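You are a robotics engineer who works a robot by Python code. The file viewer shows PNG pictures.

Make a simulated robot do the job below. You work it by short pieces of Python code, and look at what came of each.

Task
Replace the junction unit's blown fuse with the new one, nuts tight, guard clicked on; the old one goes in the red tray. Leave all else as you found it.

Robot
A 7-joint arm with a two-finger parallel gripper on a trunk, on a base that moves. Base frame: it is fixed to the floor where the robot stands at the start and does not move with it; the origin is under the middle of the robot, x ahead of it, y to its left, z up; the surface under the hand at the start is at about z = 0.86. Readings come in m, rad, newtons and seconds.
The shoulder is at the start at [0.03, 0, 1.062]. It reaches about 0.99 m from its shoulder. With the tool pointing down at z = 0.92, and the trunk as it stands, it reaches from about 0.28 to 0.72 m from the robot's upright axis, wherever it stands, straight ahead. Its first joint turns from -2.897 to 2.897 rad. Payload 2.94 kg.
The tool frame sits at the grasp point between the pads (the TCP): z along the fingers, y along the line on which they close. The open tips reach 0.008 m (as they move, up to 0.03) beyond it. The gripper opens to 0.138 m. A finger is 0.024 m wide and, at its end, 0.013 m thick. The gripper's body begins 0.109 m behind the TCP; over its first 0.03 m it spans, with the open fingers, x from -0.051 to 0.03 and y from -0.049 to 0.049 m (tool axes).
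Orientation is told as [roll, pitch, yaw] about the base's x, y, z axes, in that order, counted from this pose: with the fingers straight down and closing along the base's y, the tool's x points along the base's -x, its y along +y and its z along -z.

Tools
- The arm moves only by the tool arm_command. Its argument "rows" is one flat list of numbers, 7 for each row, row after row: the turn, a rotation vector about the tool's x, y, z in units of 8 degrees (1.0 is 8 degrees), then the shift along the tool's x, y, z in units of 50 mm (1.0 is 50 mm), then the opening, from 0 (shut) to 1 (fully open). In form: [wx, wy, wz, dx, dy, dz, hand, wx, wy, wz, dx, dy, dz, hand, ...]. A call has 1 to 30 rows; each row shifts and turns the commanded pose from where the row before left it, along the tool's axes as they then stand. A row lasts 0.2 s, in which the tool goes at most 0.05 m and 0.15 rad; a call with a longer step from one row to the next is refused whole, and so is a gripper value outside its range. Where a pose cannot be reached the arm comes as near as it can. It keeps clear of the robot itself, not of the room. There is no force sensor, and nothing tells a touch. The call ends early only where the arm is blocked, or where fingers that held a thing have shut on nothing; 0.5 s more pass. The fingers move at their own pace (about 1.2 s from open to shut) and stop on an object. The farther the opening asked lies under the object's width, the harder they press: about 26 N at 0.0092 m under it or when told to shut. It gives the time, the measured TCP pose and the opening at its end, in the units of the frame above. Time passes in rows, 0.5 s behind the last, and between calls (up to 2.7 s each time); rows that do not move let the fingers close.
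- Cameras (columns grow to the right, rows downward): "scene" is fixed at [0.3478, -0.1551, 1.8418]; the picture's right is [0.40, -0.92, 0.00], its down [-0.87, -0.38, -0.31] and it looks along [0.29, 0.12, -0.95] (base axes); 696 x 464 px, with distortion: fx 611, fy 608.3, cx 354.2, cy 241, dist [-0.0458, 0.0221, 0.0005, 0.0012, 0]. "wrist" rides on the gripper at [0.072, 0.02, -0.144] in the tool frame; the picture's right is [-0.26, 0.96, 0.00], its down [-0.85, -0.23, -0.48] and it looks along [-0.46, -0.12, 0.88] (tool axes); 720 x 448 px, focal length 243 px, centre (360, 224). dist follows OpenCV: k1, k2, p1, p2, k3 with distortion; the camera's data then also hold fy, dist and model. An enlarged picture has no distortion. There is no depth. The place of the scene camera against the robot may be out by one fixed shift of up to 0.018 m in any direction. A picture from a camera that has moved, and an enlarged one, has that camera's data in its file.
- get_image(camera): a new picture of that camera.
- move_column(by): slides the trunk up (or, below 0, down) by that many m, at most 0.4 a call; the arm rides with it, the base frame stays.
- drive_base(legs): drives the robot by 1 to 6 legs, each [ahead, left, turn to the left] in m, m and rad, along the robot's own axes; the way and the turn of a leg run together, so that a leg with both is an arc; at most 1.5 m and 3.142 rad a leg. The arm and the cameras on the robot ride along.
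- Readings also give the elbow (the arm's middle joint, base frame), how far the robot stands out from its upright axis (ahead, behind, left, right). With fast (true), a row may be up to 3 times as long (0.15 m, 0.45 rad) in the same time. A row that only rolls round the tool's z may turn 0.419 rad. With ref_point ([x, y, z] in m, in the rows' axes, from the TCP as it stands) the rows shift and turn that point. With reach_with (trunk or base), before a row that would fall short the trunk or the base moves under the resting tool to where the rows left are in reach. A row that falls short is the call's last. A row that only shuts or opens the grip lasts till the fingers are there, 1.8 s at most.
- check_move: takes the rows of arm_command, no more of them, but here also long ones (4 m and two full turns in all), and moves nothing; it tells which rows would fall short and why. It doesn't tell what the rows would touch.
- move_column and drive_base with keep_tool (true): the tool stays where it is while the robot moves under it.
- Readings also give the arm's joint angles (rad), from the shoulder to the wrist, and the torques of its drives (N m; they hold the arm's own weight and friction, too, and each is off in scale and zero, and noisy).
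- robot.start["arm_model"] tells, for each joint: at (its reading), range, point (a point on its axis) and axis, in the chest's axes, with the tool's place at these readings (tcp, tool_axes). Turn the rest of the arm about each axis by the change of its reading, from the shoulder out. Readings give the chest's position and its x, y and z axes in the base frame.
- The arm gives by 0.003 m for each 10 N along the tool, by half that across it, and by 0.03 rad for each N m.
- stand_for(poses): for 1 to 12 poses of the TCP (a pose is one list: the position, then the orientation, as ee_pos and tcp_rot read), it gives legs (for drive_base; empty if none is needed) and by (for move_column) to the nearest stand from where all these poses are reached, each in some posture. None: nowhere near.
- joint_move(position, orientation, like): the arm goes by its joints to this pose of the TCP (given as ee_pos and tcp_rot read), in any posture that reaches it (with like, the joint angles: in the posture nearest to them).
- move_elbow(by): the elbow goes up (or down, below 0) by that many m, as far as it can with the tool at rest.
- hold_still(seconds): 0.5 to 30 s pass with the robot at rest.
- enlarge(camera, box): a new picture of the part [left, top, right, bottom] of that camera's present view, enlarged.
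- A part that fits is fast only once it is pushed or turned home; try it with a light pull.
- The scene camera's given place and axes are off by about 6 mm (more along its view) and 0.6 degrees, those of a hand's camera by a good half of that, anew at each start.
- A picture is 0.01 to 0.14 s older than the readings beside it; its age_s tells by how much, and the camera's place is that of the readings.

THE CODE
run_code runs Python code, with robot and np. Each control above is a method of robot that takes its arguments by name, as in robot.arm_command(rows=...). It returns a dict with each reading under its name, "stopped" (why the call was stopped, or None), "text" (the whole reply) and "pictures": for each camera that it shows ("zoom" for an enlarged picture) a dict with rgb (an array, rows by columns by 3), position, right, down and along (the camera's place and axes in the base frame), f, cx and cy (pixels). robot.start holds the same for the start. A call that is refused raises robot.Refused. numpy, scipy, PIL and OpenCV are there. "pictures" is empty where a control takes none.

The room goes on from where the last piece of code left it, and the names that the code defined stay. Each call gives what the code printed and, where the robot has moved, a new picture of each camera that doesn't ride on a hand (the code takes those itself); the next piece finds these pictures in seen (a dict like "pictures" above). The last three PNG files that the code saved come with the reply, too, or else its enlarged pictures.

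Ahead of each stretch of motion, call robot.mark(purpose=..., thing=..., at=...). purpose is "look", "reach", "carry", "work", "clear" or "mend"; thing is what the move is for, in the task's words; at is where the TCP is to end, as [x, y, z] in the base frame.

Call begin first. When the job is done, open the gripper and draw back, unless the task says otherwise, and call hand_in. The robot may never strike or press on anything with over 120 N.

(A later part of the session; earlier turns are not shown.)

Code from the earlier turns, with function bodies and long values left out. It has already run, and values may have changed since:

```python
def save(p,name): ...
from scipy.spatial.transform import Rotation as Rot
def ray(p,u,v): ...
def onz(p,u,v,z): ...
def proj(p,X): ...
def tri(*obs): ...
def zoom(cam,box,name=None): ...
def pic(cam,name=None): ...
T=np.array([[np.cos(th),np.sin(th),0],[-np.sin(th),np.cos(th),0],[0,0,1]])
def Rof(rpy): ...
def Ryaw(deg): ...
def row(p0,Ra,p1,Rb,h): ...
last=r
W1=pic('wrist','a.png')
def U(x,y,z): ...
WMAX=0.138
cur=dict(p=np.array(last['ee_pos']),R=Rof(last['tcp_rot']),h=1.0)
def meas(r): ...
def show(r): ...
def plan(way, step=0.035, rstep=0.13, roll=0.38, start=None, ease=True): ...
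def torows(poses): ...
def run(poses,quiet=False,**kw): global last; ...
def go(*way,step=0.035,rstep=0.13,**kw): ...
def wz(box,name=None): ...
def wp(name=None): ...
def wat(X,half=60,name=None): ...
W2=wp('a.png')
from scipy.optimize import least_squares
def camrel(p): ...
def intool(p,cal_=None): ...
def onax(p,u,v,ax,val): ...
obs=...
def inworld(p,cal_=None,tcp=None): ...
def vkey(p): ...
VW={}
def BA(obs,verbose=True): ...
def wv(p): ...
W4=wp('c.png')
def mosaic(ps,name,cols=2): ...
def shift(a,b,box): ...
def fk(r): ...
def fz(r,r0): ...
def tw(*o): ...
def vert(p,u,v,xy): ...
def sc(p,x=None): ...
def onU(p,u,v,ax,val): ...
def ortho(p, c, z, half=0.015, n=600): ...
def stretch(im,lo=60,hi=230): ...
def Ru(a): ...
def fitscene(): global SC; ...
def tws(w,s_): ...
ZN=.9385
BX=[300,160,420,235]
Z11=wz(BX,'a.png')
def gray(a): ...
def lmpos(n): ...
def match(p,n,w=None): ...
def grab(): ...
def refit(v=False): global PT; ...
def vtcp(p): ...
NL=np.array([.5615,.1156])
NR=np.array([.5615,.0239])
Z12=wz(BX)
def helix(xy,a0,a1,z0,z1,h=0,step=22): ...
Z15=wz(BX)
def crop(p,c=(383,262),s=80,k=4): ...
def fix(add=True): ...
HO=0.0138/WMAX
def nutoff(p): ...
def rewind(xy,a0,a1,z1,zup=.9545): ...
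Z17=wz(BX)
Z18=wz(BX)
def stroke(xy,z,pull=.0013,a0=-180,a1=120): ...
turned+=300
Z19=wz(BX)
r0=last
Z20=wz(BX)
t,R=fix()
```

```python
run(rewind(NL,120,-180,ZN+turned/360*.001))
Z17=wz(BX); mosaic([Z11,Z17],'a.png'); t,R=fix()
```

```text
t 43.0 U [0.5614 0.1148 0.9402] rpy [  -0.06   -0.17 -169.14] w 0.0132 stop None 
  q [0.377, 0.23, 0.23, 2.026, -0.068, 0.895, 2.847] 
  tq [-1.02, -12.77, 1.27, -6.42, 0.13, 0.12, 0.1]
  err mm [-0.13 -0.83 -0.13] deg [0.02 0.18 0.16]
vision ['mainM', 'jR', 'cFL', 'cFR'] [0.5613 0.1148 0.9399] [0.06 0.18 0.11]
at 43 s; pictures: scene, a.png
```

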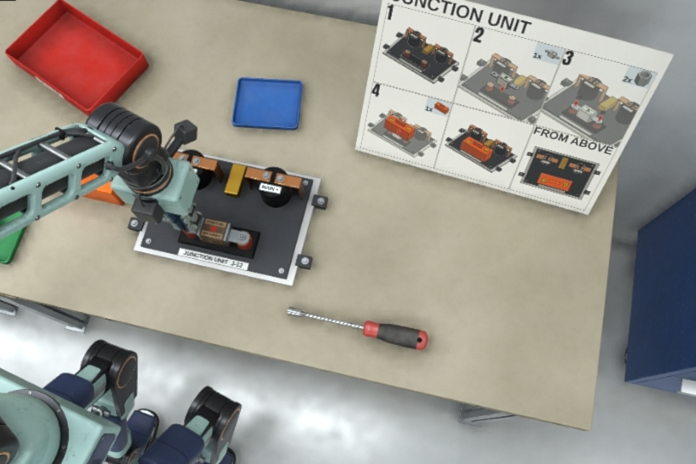

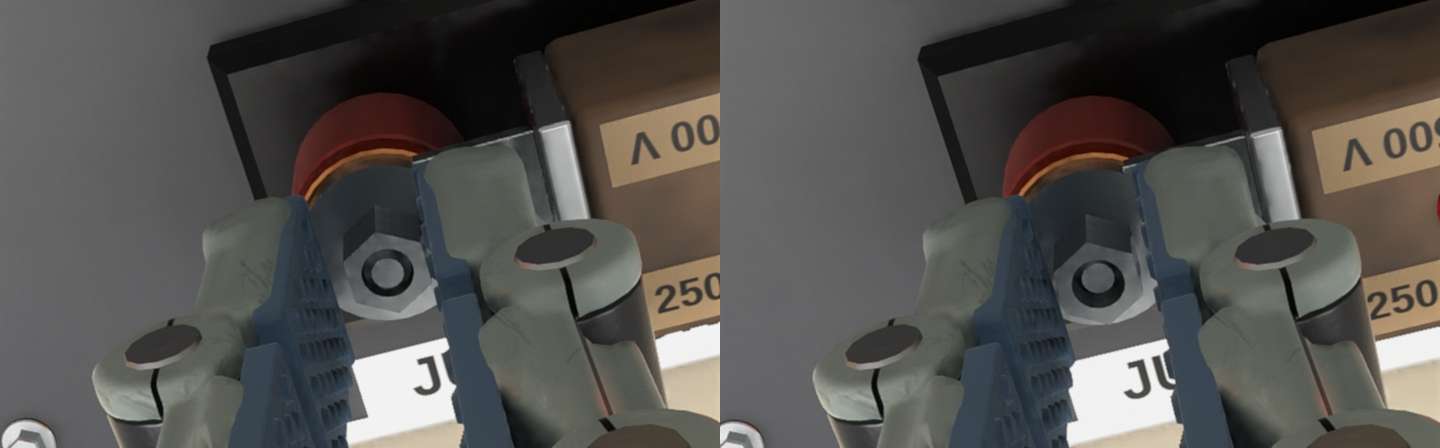

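```python
cur['p']=(cur['p']+t)/2
run(stroke(NL,ZN+turned/360*.001,pull=.0025)); turned+=300
Z21=wz(BX); mosaic([stretch(crop(p,k=3),0,255) for p in (Z15,Z19,Z21)],'a.png',3); t,R=fix(); print(turned)
```

```text
t 46.7 U [0.5615 0.1161 0.9409] rpy [  0.52  -0.11 130.75] w 0.0099 stop None 
  q [1.159, 0.489, 1.215, 2.021, -0.546, 1.019, -1.955] 
  tq [-0.73, -12.01, 6.41, -9.52, -0.08, -0.78, 0.08]
  err mm [ 0.01  0.46 -2.77] deg [-0.25  0.47  0.05]
vision ['mainM', 'jM', 'jM2', 'jR'] [0.5618 0.115  0.9409] [-0.16  0.52  0.01]
960
at 47 s; pictures: scene, a.png
```

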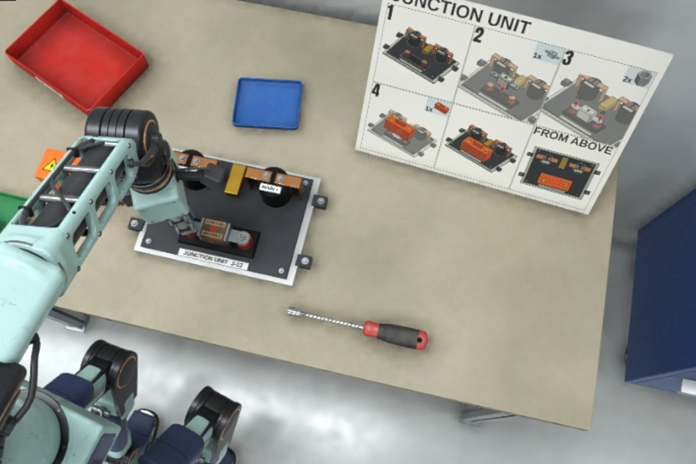

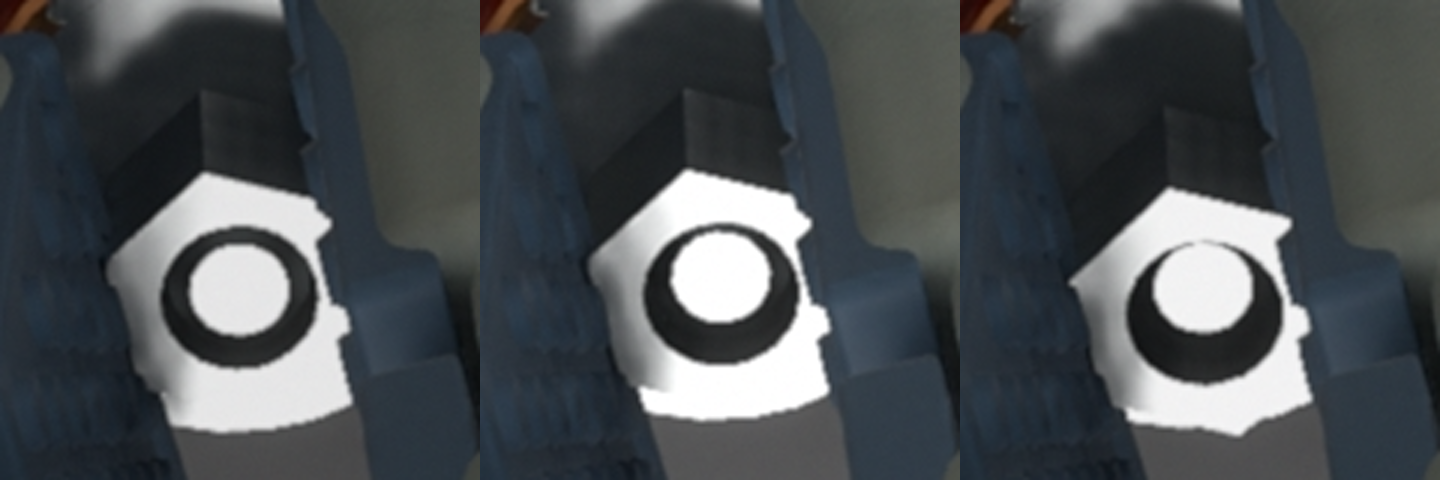

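```python
def cycle(xy):
    global turned,Zp,Zq
    z=ZN+turned/360*.001
    run(rewind(xy,120,-180,z),quiet=True); Zp=wz(BX); t,R=fix()
    e=T@(t-cur['p']); print('pre-grip err mm',e*1e3, last['joint angles'])
    assert np.abs(e[:2]).max()<.0016 and abs(e[2])<.003
    cur['p']=(cur['p']+t)/2
    run(stroke(xy,z,pull=.0025)); turned+=300
    Zq=wz(BX); t,R=fix(); print('turned',turned,'short of the pull by mm',(cur['p'][2]-t[2])*1e3)
def fix(add=False):
    # pose of the hand from the unit's marks; the map stays as it is
    g=grab(); t0,R0_=meas(last)
    def f(x):
        r=[x[:3]/.0008,x[3:]/.0015]
        for n,(p,u,v) in g.items(): r.append((proj(inworld(p,None,(t0+x[:3],Rot.from_rotvec(x[3:]).as_matrix()@R0_)),lmpos(n))-[u,v])/1.5)
        return np.concatenate(r)
    s=least_squares(f,np.zeros(6),x_scale=.001,loss='soft_l1',f_scale=2); p=wp(); VW[vkey(p)]=s.x
    if add:
        for n,o in g.items(): obs.setdefault(n,[]).append(o)
        refit()
    t,R=vtcp(p); print('vision',list(g),round(s.cost,1),T@t,np.degrees(T@Rot.from_matrix(R@cur['R'].T).as_rotvec()).round(2)); return t,R
cycle(NL); mosaic([stretch(crop(p,k=3),0,255) for p in (Z21,Zp,Zq)],'a.png',3)
```

```text
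vision ['mainM', 'jR', 'cFL', 'cFR'] 0.8 [0.5618 0.1152 0.9408] [ 0.23 -0.13  0.12]
pre-grip err mm [ 0.3154 -0.4359 -0.3292] [0.431, 0.23, 0.288, 2.028, -0.08, 0.894, 2.857]
t 55.2 U [0.5625 0.1158 0.9425] rpy [  0.17  -0.06 130.86] w 0.01 stop None 
  q [1.206, 0.543, 1.295, 2.026, -0.614, 1.045, -1.894] 
  tq [-0.89, -11.87, 7.03, -9.33, -0.13, -0.63, 0.08]
  err mm [ 0.98  0.18 -2.  ] deg [-0.07  0.17  0.16]
vision ['mainM', 'jM', 'jM2', 'jR'] 1.9 [0.5616 0.115  0.9415] [-0.04  0.18  0.17]
turned 1260 short of the pull by mm 3.0095000294904084
at 55 s; pictures: scene, a.png
```

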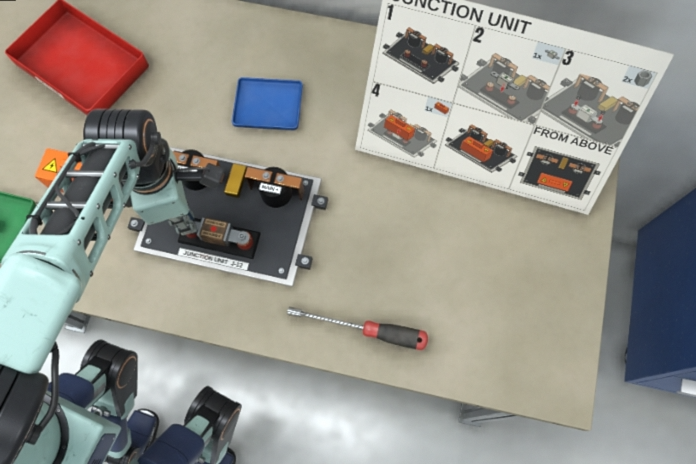

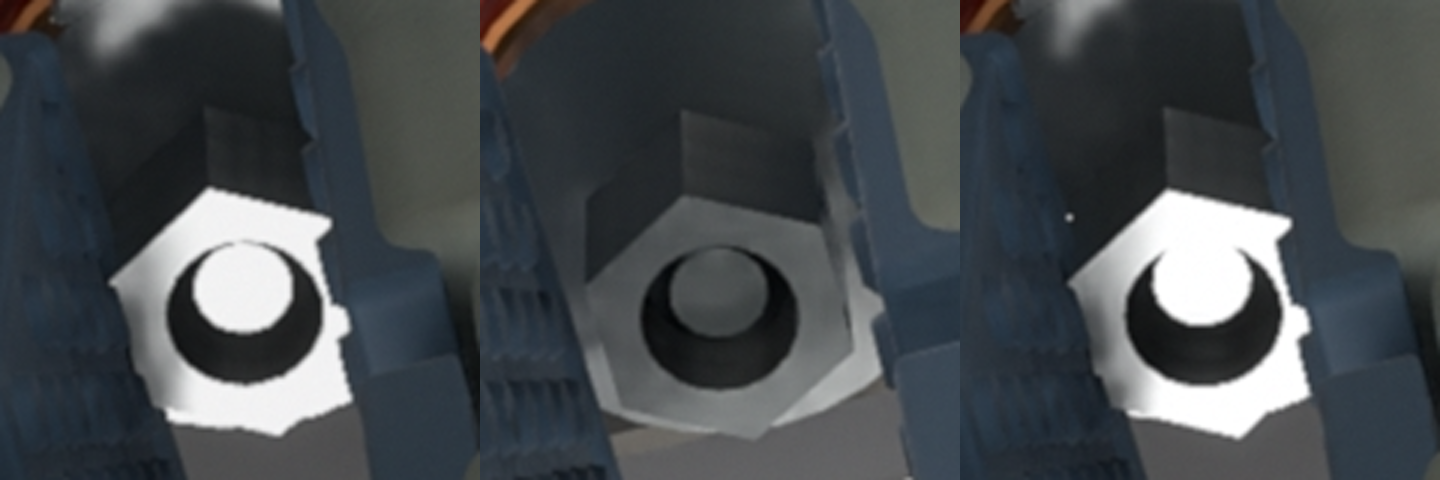

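```python
Zo=Zq; cycle(NL); mosaic([stretch(crop(p,k=3),0,255) for p in (Zo,Zp,Zq)],'a.png',3)
```

```text
vision ['mainM', 'jR', 'cFL', 'cFR'] 1.5 [0.5615 0.1144 0.9412] [0.24 0.16 0.03]
pre-grip err mm [ 0.043  -1.1553 -0.7661] [0.442, 0.232, 0.298, 2.023, -0.082, 0.901, 2.859]
t 62.9 U [0.5616 0.1138 0.9428] rpy [  0.34   0.06 130.92] w 0.0098 stop None 
  q [1.232, 0.606, 1.361, 2.023, -0.682, 1.093, -1.833] 
  tq [-2.08, -11.37, 7.92, -8.93, 0.36, -0.76, 0.0]
  err mm [ 0.1  -1.79 -2.53] deg [-0.27  0.22  0.22]
vision ['mainM', 'jM', 'jM2', 'jR'] 1.6 [0.5616 0.115  0.9424] [-0.2   0.29  0.16]
turned 1560 short of the pull by mm 2.910036363345969
at 63 s; pictures: scene, a.png
```

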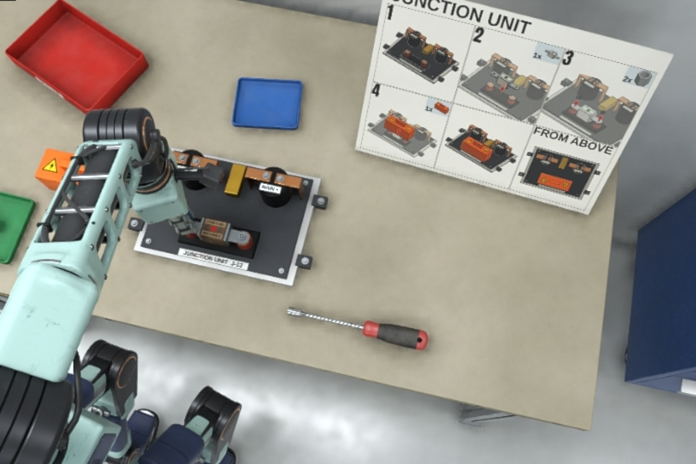

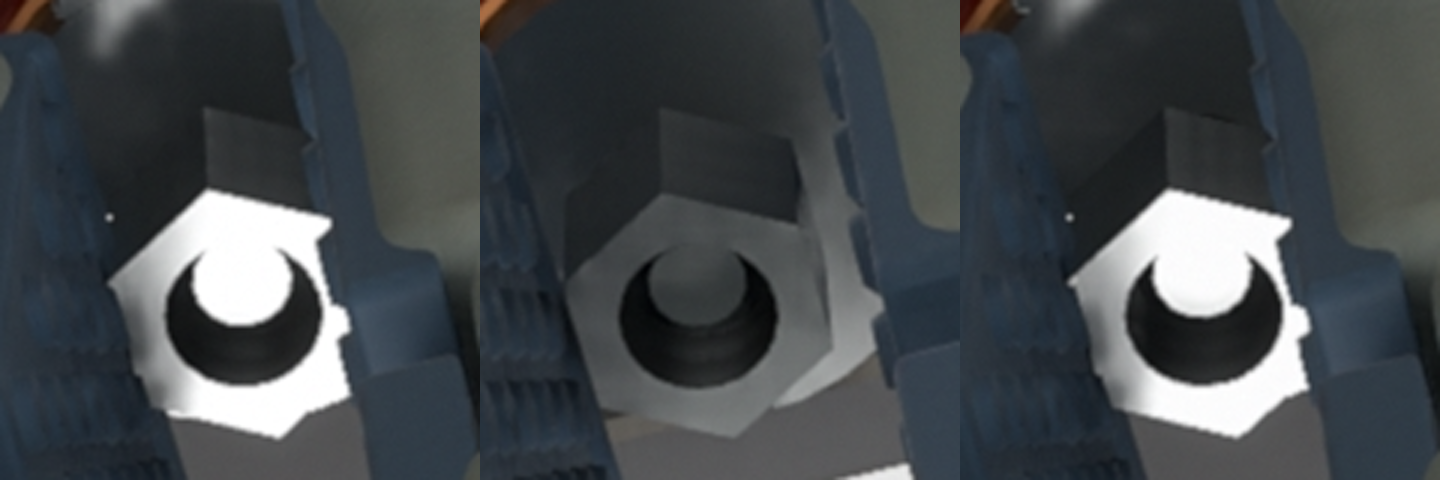

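```python
HO=0.015/WMAX
Zo=Zq; cycle(NL); mosaic([stretch(crop(p,k=3),0,255) for p in (Zo,Zp,Zq)],'a.png',3)
```

```text
vision ['mainM', 'jL', 'jR', 'cFL', 'cFR'] 2.5 [0.5617 0.1156 0.9443] [ 0.1  -0.01  0.02]
pre-grip err mm [0.1749 0.0457 1.4432] [0.48, 0.227, 0.346, 2.025, -0.094, 0.906, 2.875]
t 70.6 U [0.5632 0.1157 0.9469] rpy [  0.34   0.11 130.75] w 0.0097 stop None 
  q [1.255, 0.653, 1.419, 2.018, -0.73, 1.136, -1.789] 
  tq [-1.4, -9.77, 6.4, -6.17, 0.22, -0.46, 0.07]
  err mm [1.66 0.05 0.73] deg [-0.31  0.19  0.05]
vision ['mainM', 'jM', 'jM2', 'jR'] 1.0 [0.5623 0.1155 0.9468] [-0.28  0.23  0.1 ]
turned 1860 short of the pull by mm -0.6741816146311752
at 71 s; pictures: scene, a.png
```

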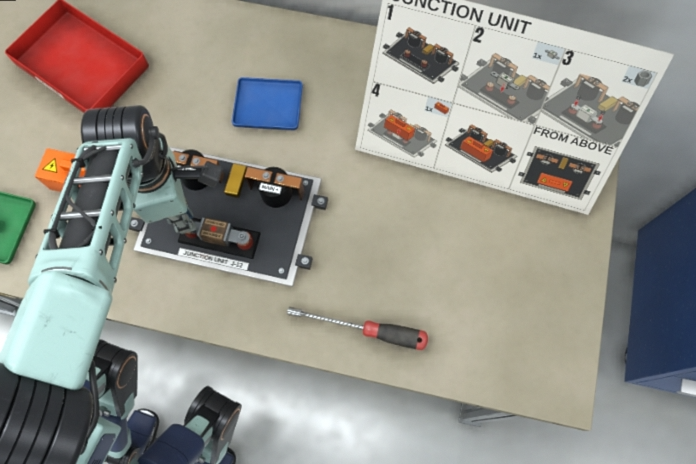

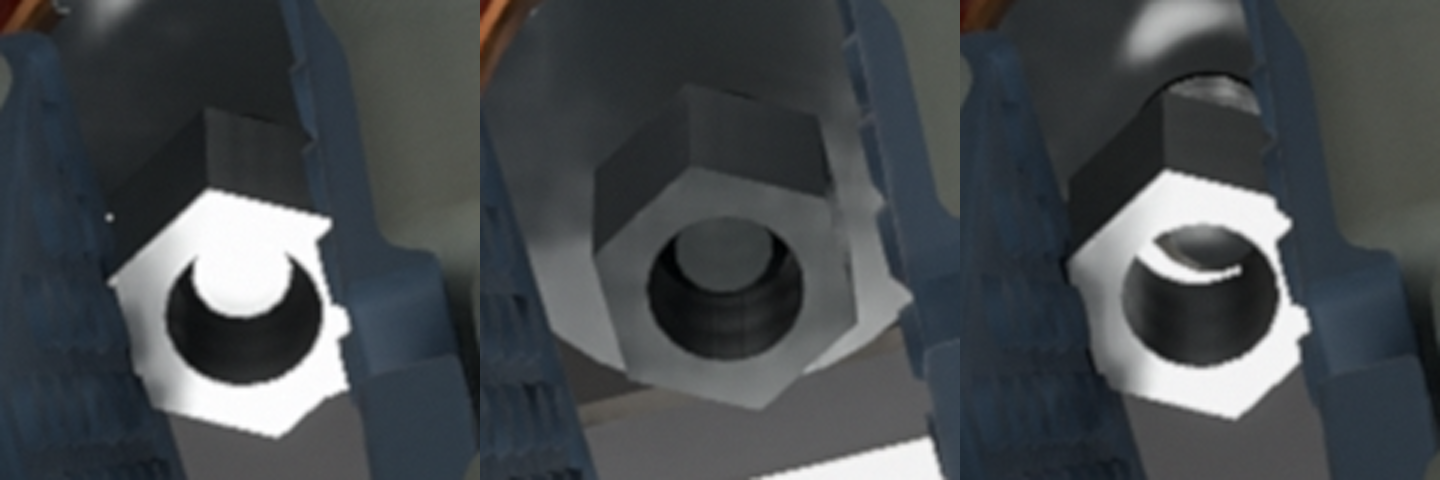

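```python
ZfreeL=Zq
Zsb=zoom('scene',[210,65,326,142],'a.png')
for n,o in dict(nearL=[(W2,553,66),(W4,594,60),(W1,388,274)],nearR=[(W2,557,170),(W4,594,184),(W1,337,302)],farL=[(W2,667,17),(W1,413,307)],farR=[(W2,653,138),(W1,364,329)]).items(): print(n,tw(*o))
Zsg=zoom('scene',[20,135,136,212],'b.png')
print(onax(intool(Zq),383.3,280.3,0,0))
```

```text
nearL (array([0.7739, 0.113 , 0.8689]), [0.0011, 0.002, 0.0013])
nearR (array([0.7808, 0.0043, 0.8832]), [0.0005, 0.0021, 0.0021])
farL (array([0.8632, 0.1267, 0.8802]), [0.0006, 0.0006])
farR (array([ 0.9272, -0.0071,  0.8382]), [0.0003, 0.0003])
[0.     0.0002 0.0201]
at 71 s; pictures: a.png, b.png
```

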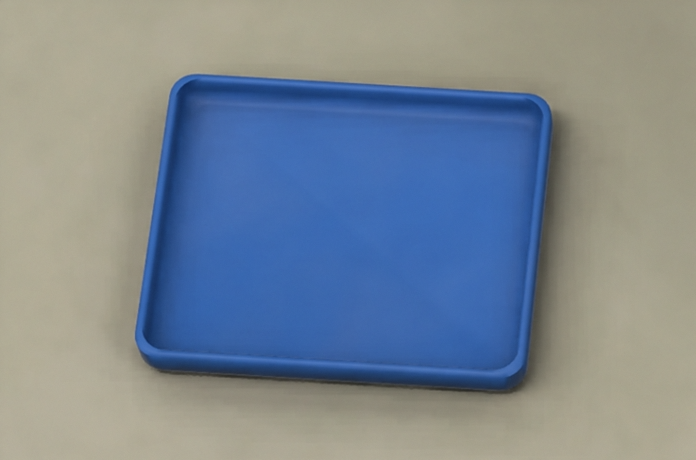

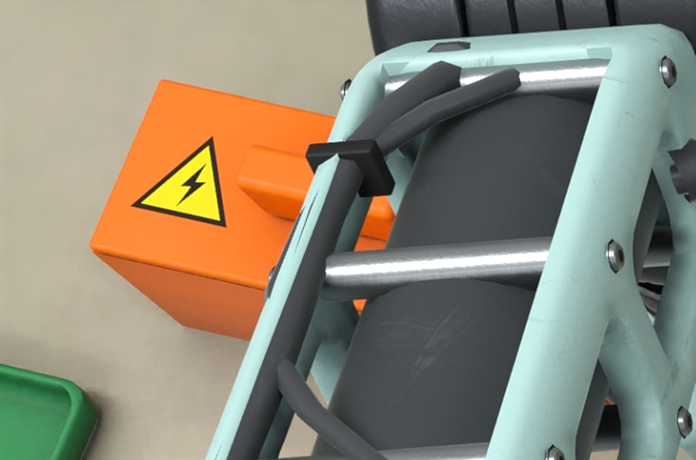

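```python
print([T@onz(sc(Zsb),*uv,.877) for uv in [(172,72),(553,95),(525,380),(133,358)]])
BL=np.array([.815,.085]); BR=np.array([.819,.048])
def smooth(ps,n=1):
    ps=list(ps)
    for _ in range(n):
        P=[cur['p']]+[p[0] for p in ps]
        ps=[((P[i]+2*P[i+1]+P[i+2])/4,)+tuple(ps[i][1:]) for i in range(len(ps)-1)]+[ps[-1]]
    return ps
def arc(p1,a0,a1,ztop,h0,h1,n,up=.02,down=.02):
    # flowing pick-and-place path from the present pose: rises first, sinks last
    p0=T@cur['p']; p1=np.array(p1,float); out=[]
    ss=lambda x:(lambda y:y*y*(3-2*y))(np.clip(x,0,1))
    for i in range(1,n+1):
        s=i/n; b=ss((s-.14)/.72); xy=p0[:2]+b*(p1[:2]-p0[:2])
        z=p0[2]+(ztop-p0[2])*ss(s/.3)+(p1[2]-ztop)*ss((s-.68)/.32)
        c=np.clip((s-.08)/.84,0,1)
        out.append((U(*xy,z),Ru(a0+(a1-a0)*c),h0+(h1-h0)*ss((s-.25)/.5)))
    return out
robot.mark(purpose='carry',thing='left nut',at=list(U(*BL,.896)))
ps=arc((*BL,.91),120,0,.99,0,0,18)
print(robot.check_move(rows=torows(ps))['text'])
run(ps); print(last['elbow'])
W22=wp('a.png'); Z22=wz(BX,'b.png')
```

```text
[array([0.8693, 0.1263, 0.877 ]), array([0.8876, 0.0083, 0.877 ]), array([ 0.7896, -0.0076,  0.877 ]), array([0.7705, 0.1104, 0.877 ])]
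every row is in reach
t 74.6 U [0.8174 0.086  0.9101] rpy [ 0.   -0.06 10.71] w 0.0097 stop None 
  q [0.365, 1.042, 0.71, 0.892, -0.611, 1.379, -0.005] 
  tq [-0.75, -22.53, 4.31, -6.27, 0.01, 0.06, 0.03]
  err mm [2.39 1.03 0.1 ] deg [ 0.01 -0.06  0.01]
[0.4425, 0.1908, 1.2203]
at 75 s; pictures: scene, a.png, b.png
```

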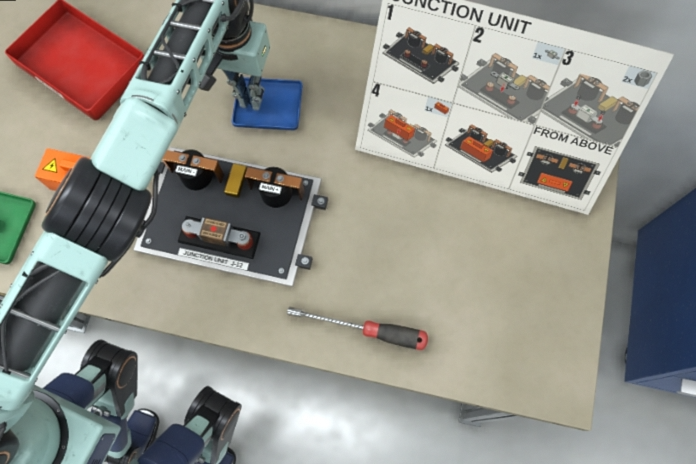

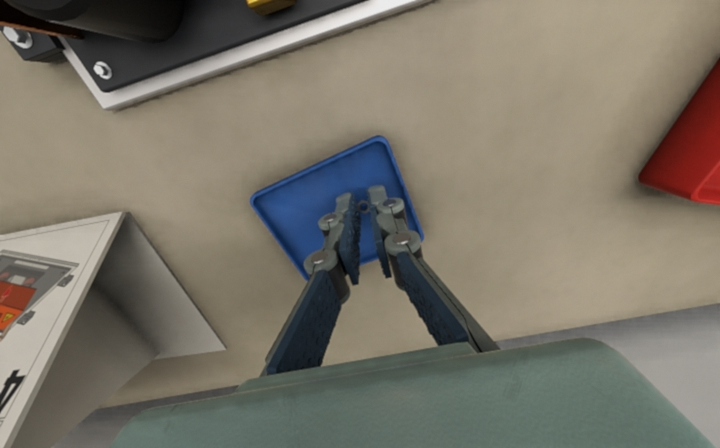

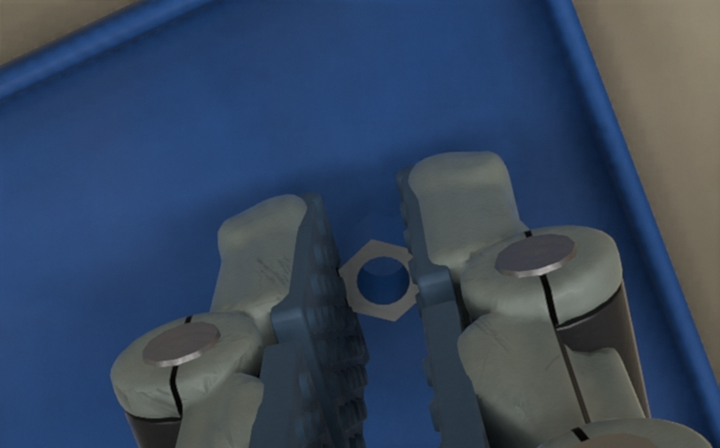

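```python
Zs22=zoom('scene',[160,195,276,272],'b.png'); r0=last
run([(U(*BL,z),Ru(0),0) for z in (.903,.898,.895)]); print(fz(last,r0))
Z23=wz(BX); mosaic([Z22,Z23],'a.png')
```

```text
t 75.5 U [0.8166 0.0861 0.8952] rpy [-0.11 -0.06 10.71] w 0.0097 stop None 
  q [0.368, 1.049, 0.702, 0.922, -0.614, 1.344, 0.003] 
  tq [-0.26, -21.7, 4.37, -5.53, 0.13, 0.01, 0.06]
  err mm [1.58 1.08 0.2 ] deg [-0.1  -0.08  0.01]
[-0.6777  0.0077 -1.1802]
at 75 s; pictures: scene, b.png, a.png
```

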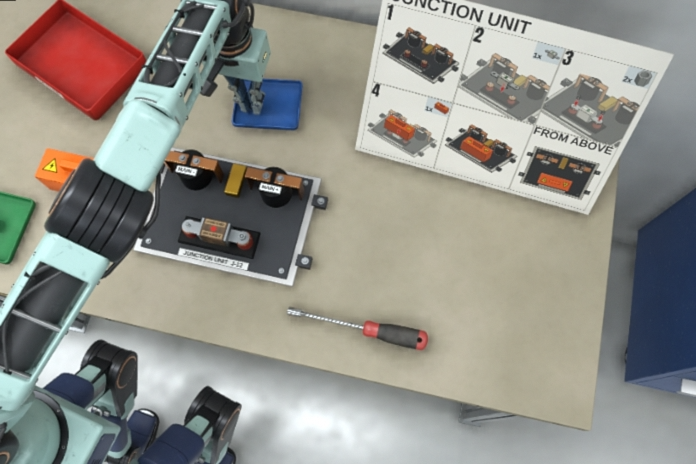

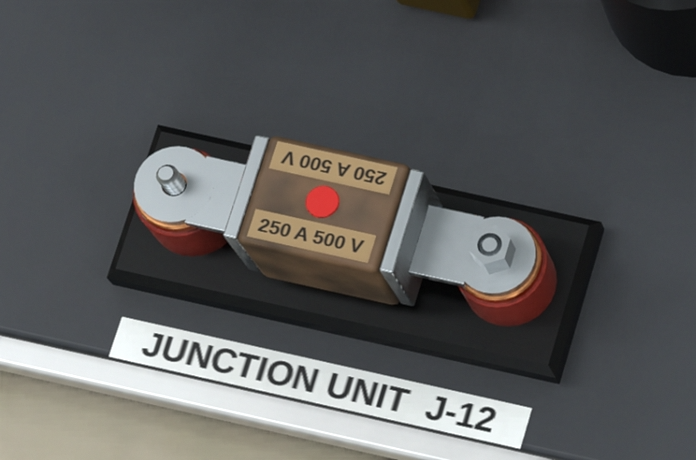

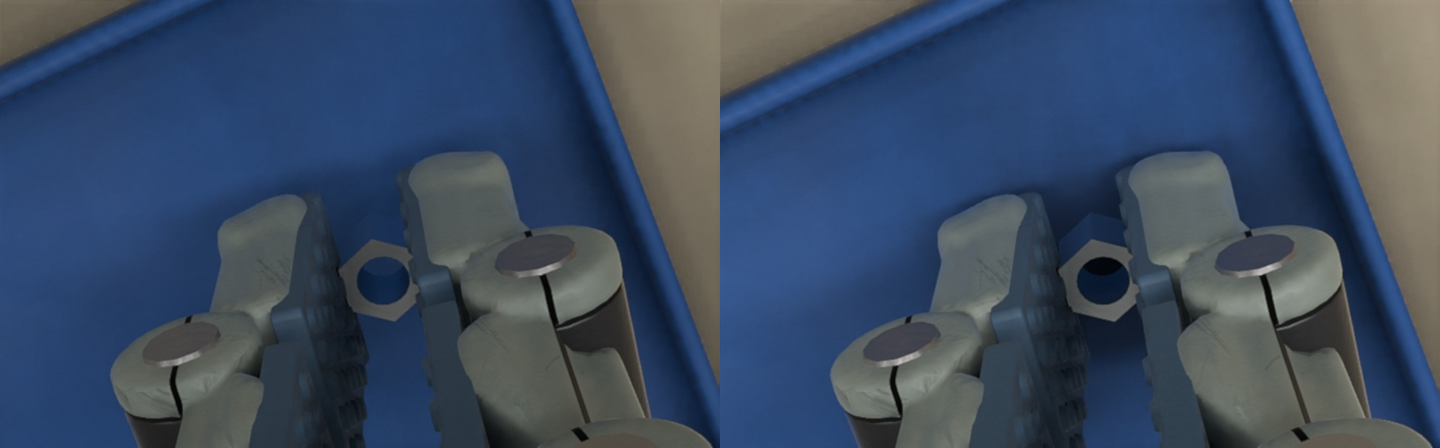

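```python
def arc(p1,a0,a1,ztop,h0,h1,n,c0_=.03,c1_=1.,rise=.3,sink=.32):
    p0=T@cur['p']; p1=np.array(p1,float); out=[]
    ss=lambda x:(lambda y:y*y*(3-2*y))(np.clip(x,0,1))
    for i in range(1,n+1):
        s=i/n; b=ss((s-rise/2)/(1-rise/2-sink/2)); xy=p0[:2]+b*(p1[:2]-p0[:2])
        z=p0[2]+(ztop-p0[2])*ss(s/rise)+(p1[2]-ztop)*ss((s-1+sink)/sink)
        c=np.clip((s-c0_)/(c1_-c0_),0,1)
        out.append((U(*xy,z),Ru(a0+(a1-a0)*c),h0+(h1-h0)*ss((s-.25)/.5)))
    return out
robot.mark(purpose='clear',thing='left nut',at=list(U(*BL,.99)))
run([(cur['p'].copy(),cur['R'],.018/WMAX)]); BLmeas=meas(last); BLcmd=cur['p'].copy()
ZBL=wz(BX); print(shift(Z23,ZBL,(355,235,405,315)))
robot.mark(purpose='reach',thing='right nut',at=list(U(*NR,ZN)))
run(arc((*NR,.957),0,-180,.985,.018/WMAX,.018/WMAX,23,rise=.22,sink=.25)); print(last['elbow'])
Z24=wz(BX); mosaic([ZBL,Z24],'a.png'); t,R=fix(True); print(T@(t-cur['p'])*1e3)
```

```text
t 76.0 U [0.8164 0.0873 0.8961] rpy [-0.11 -0.06 10.71] w 0.0185 stop None 
  q [0.37, 1.049, 0.702, 0.925, -0.614, 1.342, 0.003] 
  tq [-0.74, -21.9, 4.59, -6.93, 0.08, 0.08, 0.03]
  err mm [1.41 2.34 1.1 ] deg [-0.1  -0.08  0.01]
(array([0.6101, 5.5002]), 0.987)
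t 81.0 U [0.5632 0.0253 0.9563] rpy [  -0.17   -0.23 -169.37] w 0.0185 stop None 
  q [0.527, 0.3, 0.194, 1.868, -0.066, 0.984, 2.655] 
  tq [-0.81, -13.53, 0.93, -7.35, 0.04, -0.07, 0.0]
  err mm [ 1.68  1.37 -0.7 ] deg [ 0.13  0.26 -0.07]
[0.2536, 0.2178, 1.3983]
vision ['mainM', 'mainP', 'jL', 'cFL', 'cFR'] 6.0 [0.5623 0.0257 0.9572] [0.16 0.21 0.02]
[0.78   1.7733 0.2197]
at 81 s; pictures: scene, a.png
```

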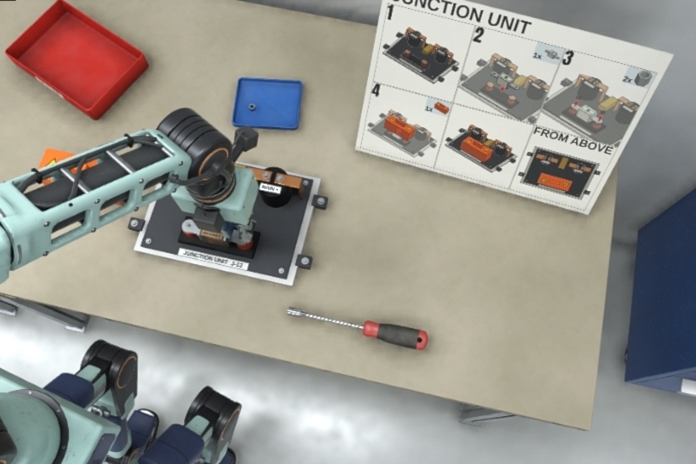

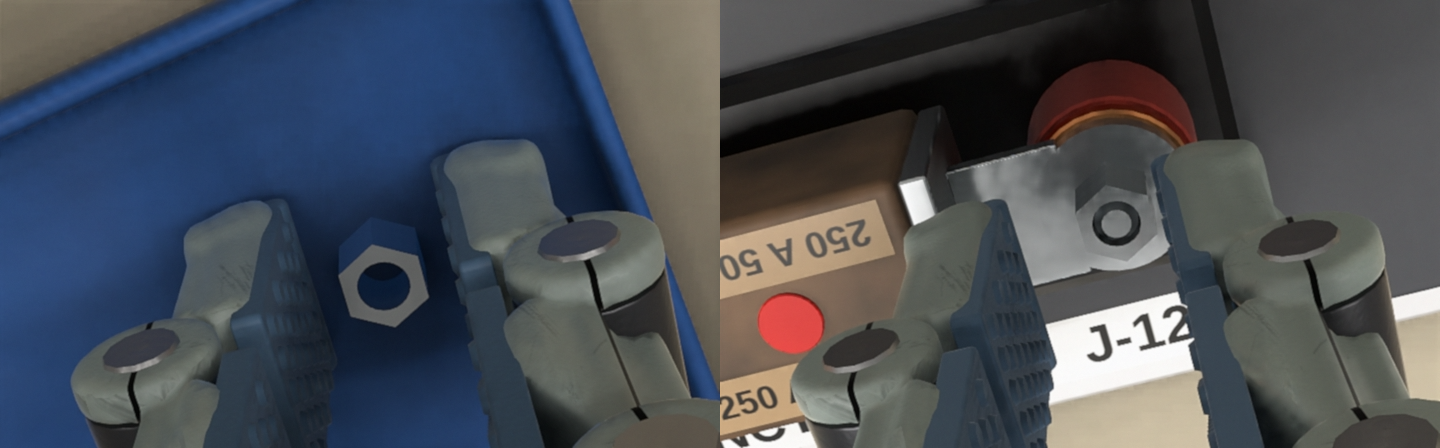

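```python
print(T@onz(wv(Z24),396.5,223,.9185))
cur['p']=t.copy(); HO=.0145/WMAX
run([(U(*NR,z),Ru(-180),HO) for z in (.954,.946,ZN)])
Zp=wz(BX,'a.png'); t,R=fix(); print(T@(t-cur['p'])*1e3)
```

```text
[0.5615 0.0235 0.9185]
t 82.1 U [0.5614 0.0243 0.938 ] rpy [  -0.23   -0.29 -169.19] w 0.0143 stop None 
  q [0.524, 0.328, 0.187, 1.89, -0.072, 0.935, 2.655] 
  tq [-0.96, -14.29, 0.96, -6.47, 0.02, -0.05, 0.07]
  err mm [-0.13  0.39 -0.5 ] deg [0.17 0.32 0.1 ]
vision ['mainM', 'mainP', 'cFL', 'cFR'] 1.1 [0.5619 0.0239 0.9384] [0.19 0.25 0.11]
[ 0.3792  0.0497 -0.0952]
at 82 s; pictures: scene, a.png
```

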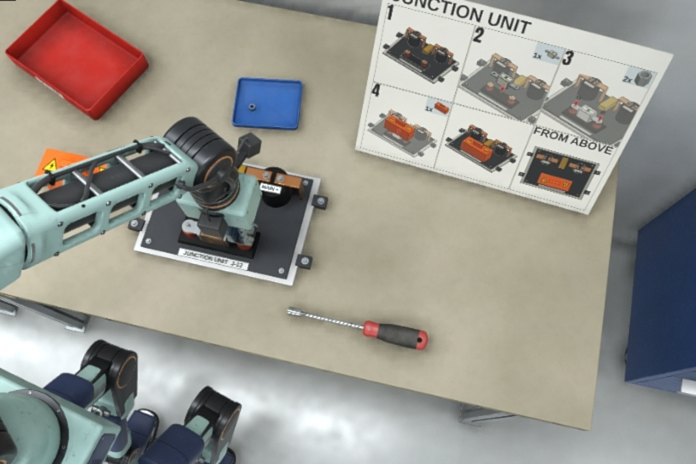

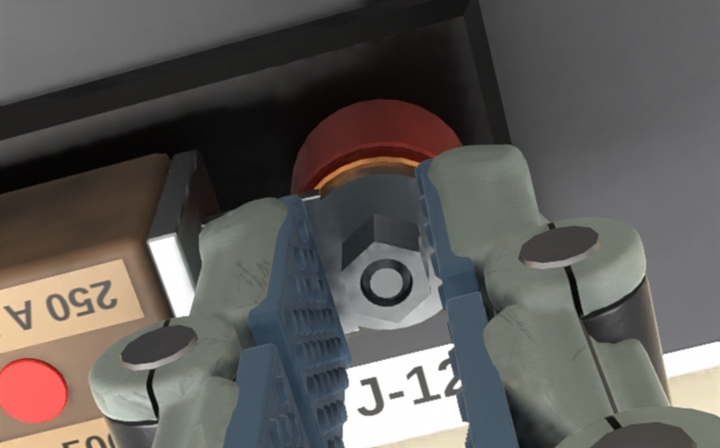

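```python
NR=np.array([.5614,.0237])
robot.mark(purpose='work',thing='right nut',at=list(U(*NR,ZN+.005)))
ims=[]
for k,a in enumerate((-178,-174,-164)):
    ps=([(U(*NR,ZN),Ru(-180),HO),(U(*NR,ZN),Ru(-180),0)] if k==0 else [])+[(U(*NR,ZN),Ru(a),0)]
    run(ps); ims.append(wz(BX))
mosaic([stretch(crop(p,k=3),0,200) for p in ims],'a.png',3)
```

```text
t 83.1 U [0.5614 0.0239 0.9379] rpy [  -0.23   -0.06 -167.42] w 0.01 stop None 
  q [0.527, 0.328, 0.19, 1.89, -0.075, 0.934, 2.623] 
  tq [-0.4, -13.41, 1.51, -7.0, -0.04, 0.14, 0.02]
  err mm [-0.    0.18 -0.6 ] deg [ 0.21  0.11 -0.12]
t 83.5 U [0.5614 0.0238 0.9379] rpy [  -0.34   -0.29 -163.69] w 0.01 stop None 
  q [0.536, 0.332, 0.201, 1.887, -0.077, 0.937, 2.559] 
  tq [0.5, -13.38, 0.46, -7.95, -0.52, -0.3, 0.01]
  err mm [-0.02  0.08 -0.6 ] deg [ 0.25  0.37 -0.39]
t 84.1 U [0.5614 0.0239 0.9379] rpy [  -0.17   -0.23 -153.27] w 0.01 stop None 
  q [0.555, 0.332, 0.225, 1.887, -0.091, 0.937, 2.391] 
  tq [0.66, -13.73, 0.47, -7.95, -0.42, -0.45, 0.03]
  err mm [-0.    0.18 -0.6 ] deg [0.05 0.28 0.03]
at 84 s; pictures: scene, a.png
```

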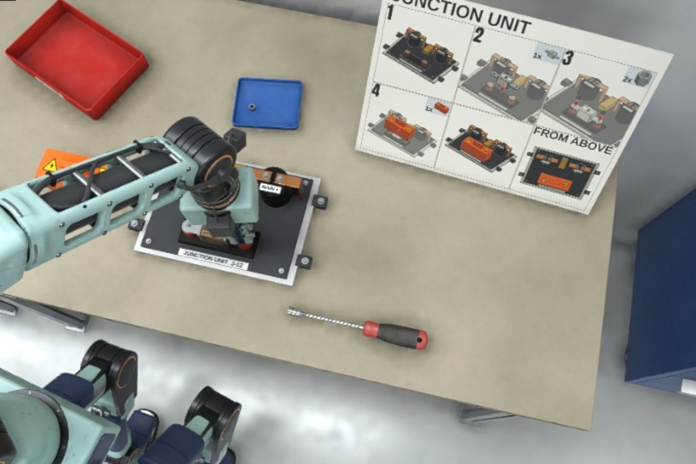

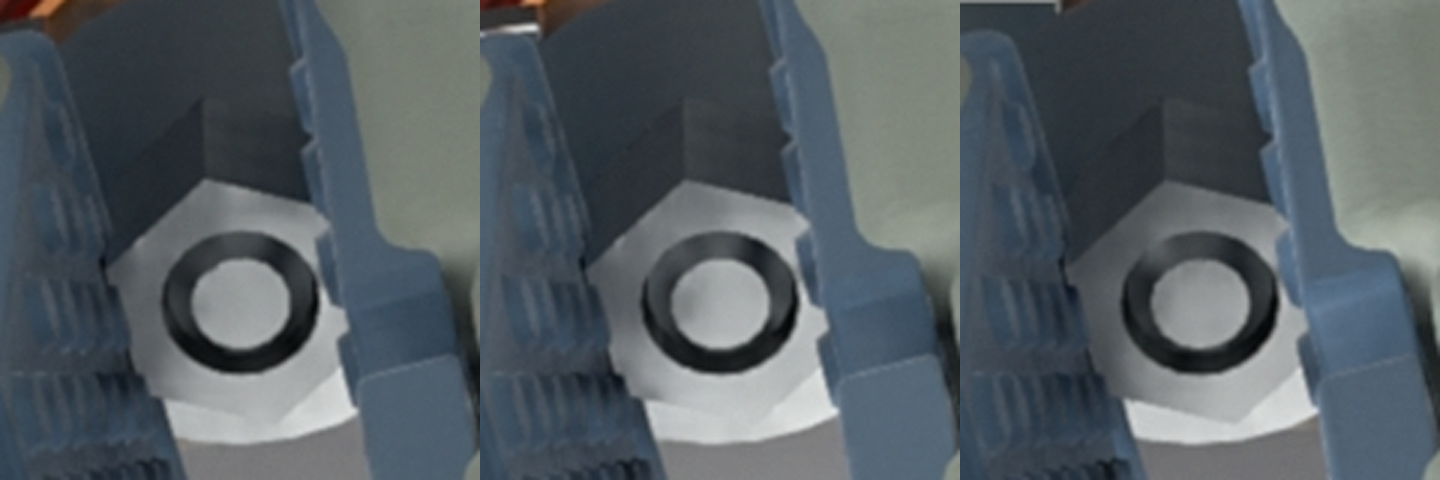

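```python
run(helix(NR,-164,120,ZN,ZN+.0008,step=23)); turned=300; print(last['elbow'])
def stroke(xy,z,pull=0,a0=-180,a1=120):
    ps=[(U(*xy,z),Ru(a0),HO),(U(*xy,z),Ru(a0),0)]
    dz=(a1-a0)/360*.001
    if not pull: return ps+helix(xy,a0,a1,z,z+dz,0,step=23.2)
    return ps+helix(xy,a0,a1-6,z,z+dz,0,step=23)+[(U(*xy,z+dz+pull),Ru(a1),0)]
def cycle(xy,pull=0,a1=120):
    global turned,Zp,Zq
    z=ZN+turned/360*.001
    run(rewind(xy,120,-180,z),quiet=True); Zp=wz(BX); t,R=fix()
    e=T@(t-cur['p']); print('pre-grip err mm',e*1e3, last['joint angles'])
    assert np.abs(e[:2]).max()<.0019 and abs(e[2])<.003 and not last['stopped']
    cur['p']=(cur['p']+t)/2
    run(stroke(xy,z,pull=pull,a1=a1)); turned+=a1+180
    Zq=wz(BX); t,R=fix(); print('turned',turned,'short by mm',(cur['p'][2]-t[2])*1e3)
cycle(NR); mosaic([stretch(crop(p,k=3),0,255) for p in (ims[0],Zp,Zq)],'a.png',3); print(last['elbow'])
```

```text
t 87.0 U [0.5614 0.0233 0.9398] rpy [  0.29   0.11 130.92] w 0.01 stop None 
  q [1.314, 0.705, 1.3, 1.892, -0.756, 1.155, -2.011] 
  tq [-0.51, -12.71, 6.69, -7.37, -0.49, -0.07, 0.05]
  err mm [-0.02 -0.43  0.5 ] deg [-0.27  0.14  0.22]
[0.2243, 0.0621, 1.3315]
vision ['mainM', 'mainP', 'cFL', 'cFR'] 2.0 [0.5618 0.023  0.9405] [-0.04  0.1   0.14]
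pre-grip err mm [ 0.36   -0.7059  1.1863] [0.546, 0.326, 0.215, 1.888, -0.086, 0.935, 2.663]
t 94.7 U [0.5613 0.0237 0.941 ] rpy [  0.17   0.11 130.98] w 0.0099 stop None 
  q [1.326, 0.726, 1.326, 1.89, -0.777, 1.176, -1.998] 
  tq [1.14, -12.16, 5.37, -6.11, -0.71, 0.55, 0.02]
  err mm [-0.14  0.    0.83] deg [-0.2   0.06  0.28]
vision ['mainM', 'mainP', 'jL', 'jR', 'cFL', 'cFR', 'cBR'] 16.0 [0.5614 0.0235 0.9411] [-0.36  0.1   0.27]
turned 600 short by mm -0.890432559087273
[0.2225, 0.0563, 1.3256]
at 95 s; pictures: scene, a.png
```

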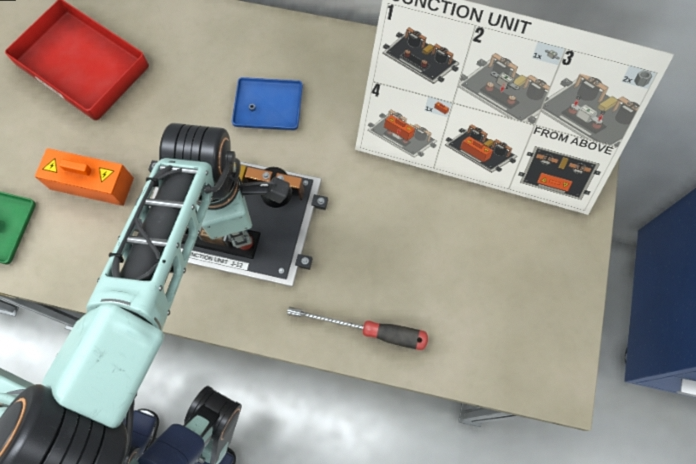

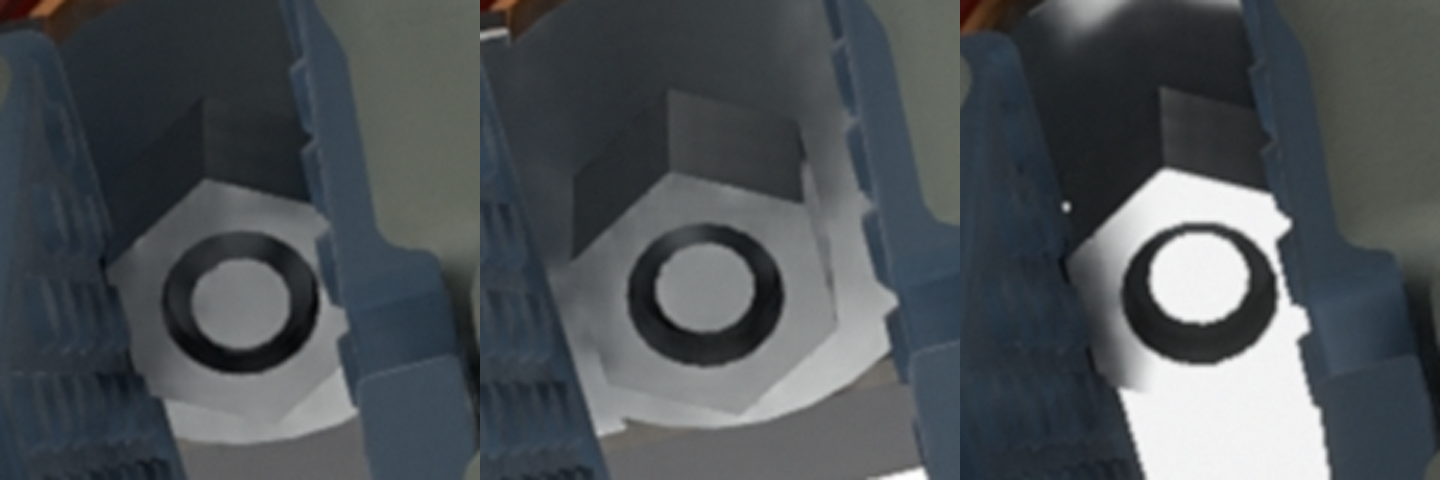

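```python
Zsg=zoom('scene',[25,135,141,212])
ims=[]
for k in range(3):
    cycle(NR); ims.append(Zq); assert .0093<last['width']<.0104
cycle(NR,pull=.0025,a1=132); ims.append(Zq)
mosaic([stretch(crop(p,k=2),0,255) for p in ims],'a.png',4); print(last['elbow'])
```

```text
vision ['mainM', 'mainP', 'cFL', 'cFR'] 0.8 [0.5622 0.0245 0.9411] [-0.29 -0.01 -0.22]
pre-grip err mm [0.7719 0.7818 0.9059] [0.597, 0.326, 0.279, 1.894, -0.113, 0.935, 2.698]
t 102.3 U [0.5615 0.0229 0.9421] rpy [ -0.06   0.23 130.86] w 0.0096 stop None 
  q [1.342, 0.759, 1.367, 1.894, -0.813, 1.199, -1.967] 
  tq [0.59, -12.62, 6.19, -4.79, -0.29, 0.7, 0.01]
  err mm [ 0.12 -0.76  1.1 ] deg [-0.14 -0.19  0.16]
vision ['mainM', 'mainP', 'jL', 'jR', 'cFL', 'cFR', 'cBR'] 16.2 [0.5612 0.0236 0.9421] [-0.31 -0.14  0.09]
turned 900 short by mm -1.0732561910615779
vision ['mainM', 'mainP', 'cFL', 'cFR'] 1.5 [0.5609 0.0231 0.9414] [0.05 0.11 0.26]
pre-grip err mm [-0.5441 -0.5875  0.3606] [0.63, 0.33, 0.311, 1.89, -0.122, 0.942, 2.691]
t 110.3 U [0.5613 0.0241 0.9432] rpy [  0.11  -0.23 131.21] w 0.0098 stop None 
  q [1.353, 0.801, 1.405, 1.89, -0.846, 1.236, -1.948] 
  tq [0.75, -13.39, 7.06, -7.52, -1.07, 0.3, 0.06]
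  err mm [-0.07  0.4   1.37] deg [0.1  0.24 0.51]
vision ['mainM', 'mainP', 'jL', 'jR', 'cFL', 'cFR', 'cBR'] 17.2 [0.5611 0.0242 0.9425] [-0.08  0.18  0.48]
turned 1200 short by mm -0.7161343413477628
vision ['mainM', 'mainP', 'cFL', 'cFR'] 2.1 [0.5611 0.0232 0.9425] [-0.04 -0.04 -0.21]
pre-grip err mm [-0.3023 -0.4916  0.679 ] [0.627, 0.326, 0.309, 1.888, -0.122, 0.944, 2.7]
t 117.9 U [0.5614 0.0239 0.9429] rpy [ -0.11  -0.11 131.09] w 0.0099 stop None 
  q [1.36, 0.819, 1.426, 1.89, -0.864, 1.25, -1.93] 
  tq [0.59, -13.07, 7.48, -7.27, -0.91, 0.04, 0.05]
  err mm [-0.    0.18  0.23] deg [ 0.16 -0.01  0.39]
vision ['mainM', 'mainP', 'jL', 'jR', 'cFL', 'cFR', 'cBR'] 16.9 [0.561  0.0241 0.9437] [-0.01 -0.05  0.32]
turned 1500 short by mm -0.9899654833689375
vision ['mainM', 'mainP', 'cFL', 'cFR'] 3.5 [0.561  0.0232 0.9437] [ 0.26 -0.03  0.06]
pre-grip err mm [-0.385  -0.489   1.0333] [0.668, 0.332, 0.356, 1.887, -0.134, 0.951, 2.707]
t 125.9 U [0.5609 0.0231 0.9479] rpy [  0.29  -0.06 142.9 ] w 0.01 stop None 
  q [1.365, 0.878, 1.484, 1.881, -0.92, 1.312, -2.093] 
  tq [-1.04, -13.08, 7.42, -5.03, 0.12, 0.12, 0.09]
  err mm [-0.47 -0.65  1.87] deg [-0.19  0.22  0.2 ]
vision ['mainM', 'mainP', 'cFR'] 3.5 [0.5616 0.0236 0.9468] [-0.23  0.28  0.24]
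turned 1812 short by mm -0.7547746155117663
[0.2189, 0.0235, 1.2882]
at 126 s; pictures: scene, a.png
```

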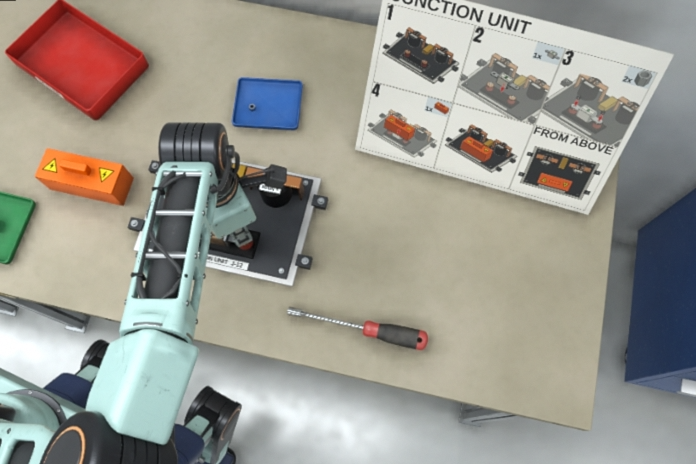

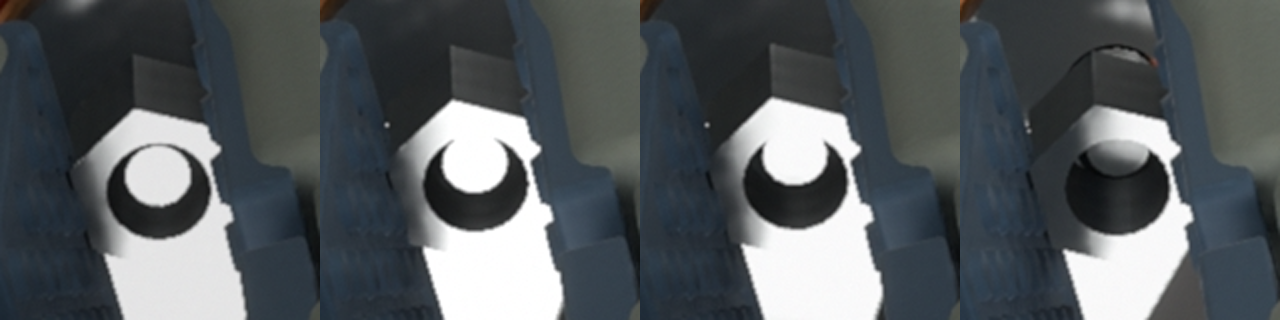

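```python
robot.mark(purpose='carry',thing='right nut',at=list(U(*BR,.8962)))
ps=arc((*BR,.903),132,0,.985,0,0,20,c0_=.1,c1_=.92)+[(U(*BR,z),Ru(0),0) for z in (.8985,.8962)]
print(robot.check_move(rows=torows(ps))['text'])
run(ps); print(last['elbow'])
Z25=wz(BX); mosaic([Z23,Z25],'a.png'); Zs25=zoom('scene',[160,195,276,272],'b.png')
```

```text
every row is in reach
t 130.5 U [0.8203 0.0497 0.897 ] rpy [ 0.17 -0.11 10.94] w 0.01 stop None 
  q [0.419, 1.119, 0.799, 0.813, -0.71, 1.412, -0.052] 
  tq [-0.58, -22.64, 4.82, -5.79, 0.02, -0.04, 0.07]
  err mm [1.28 1.66 0.8 ] deg [ 0.19 -0.08  0.24]
[0.4488, 0.172, 1.1981]
at 130 s; pictures: scene, a.png, b.png
```

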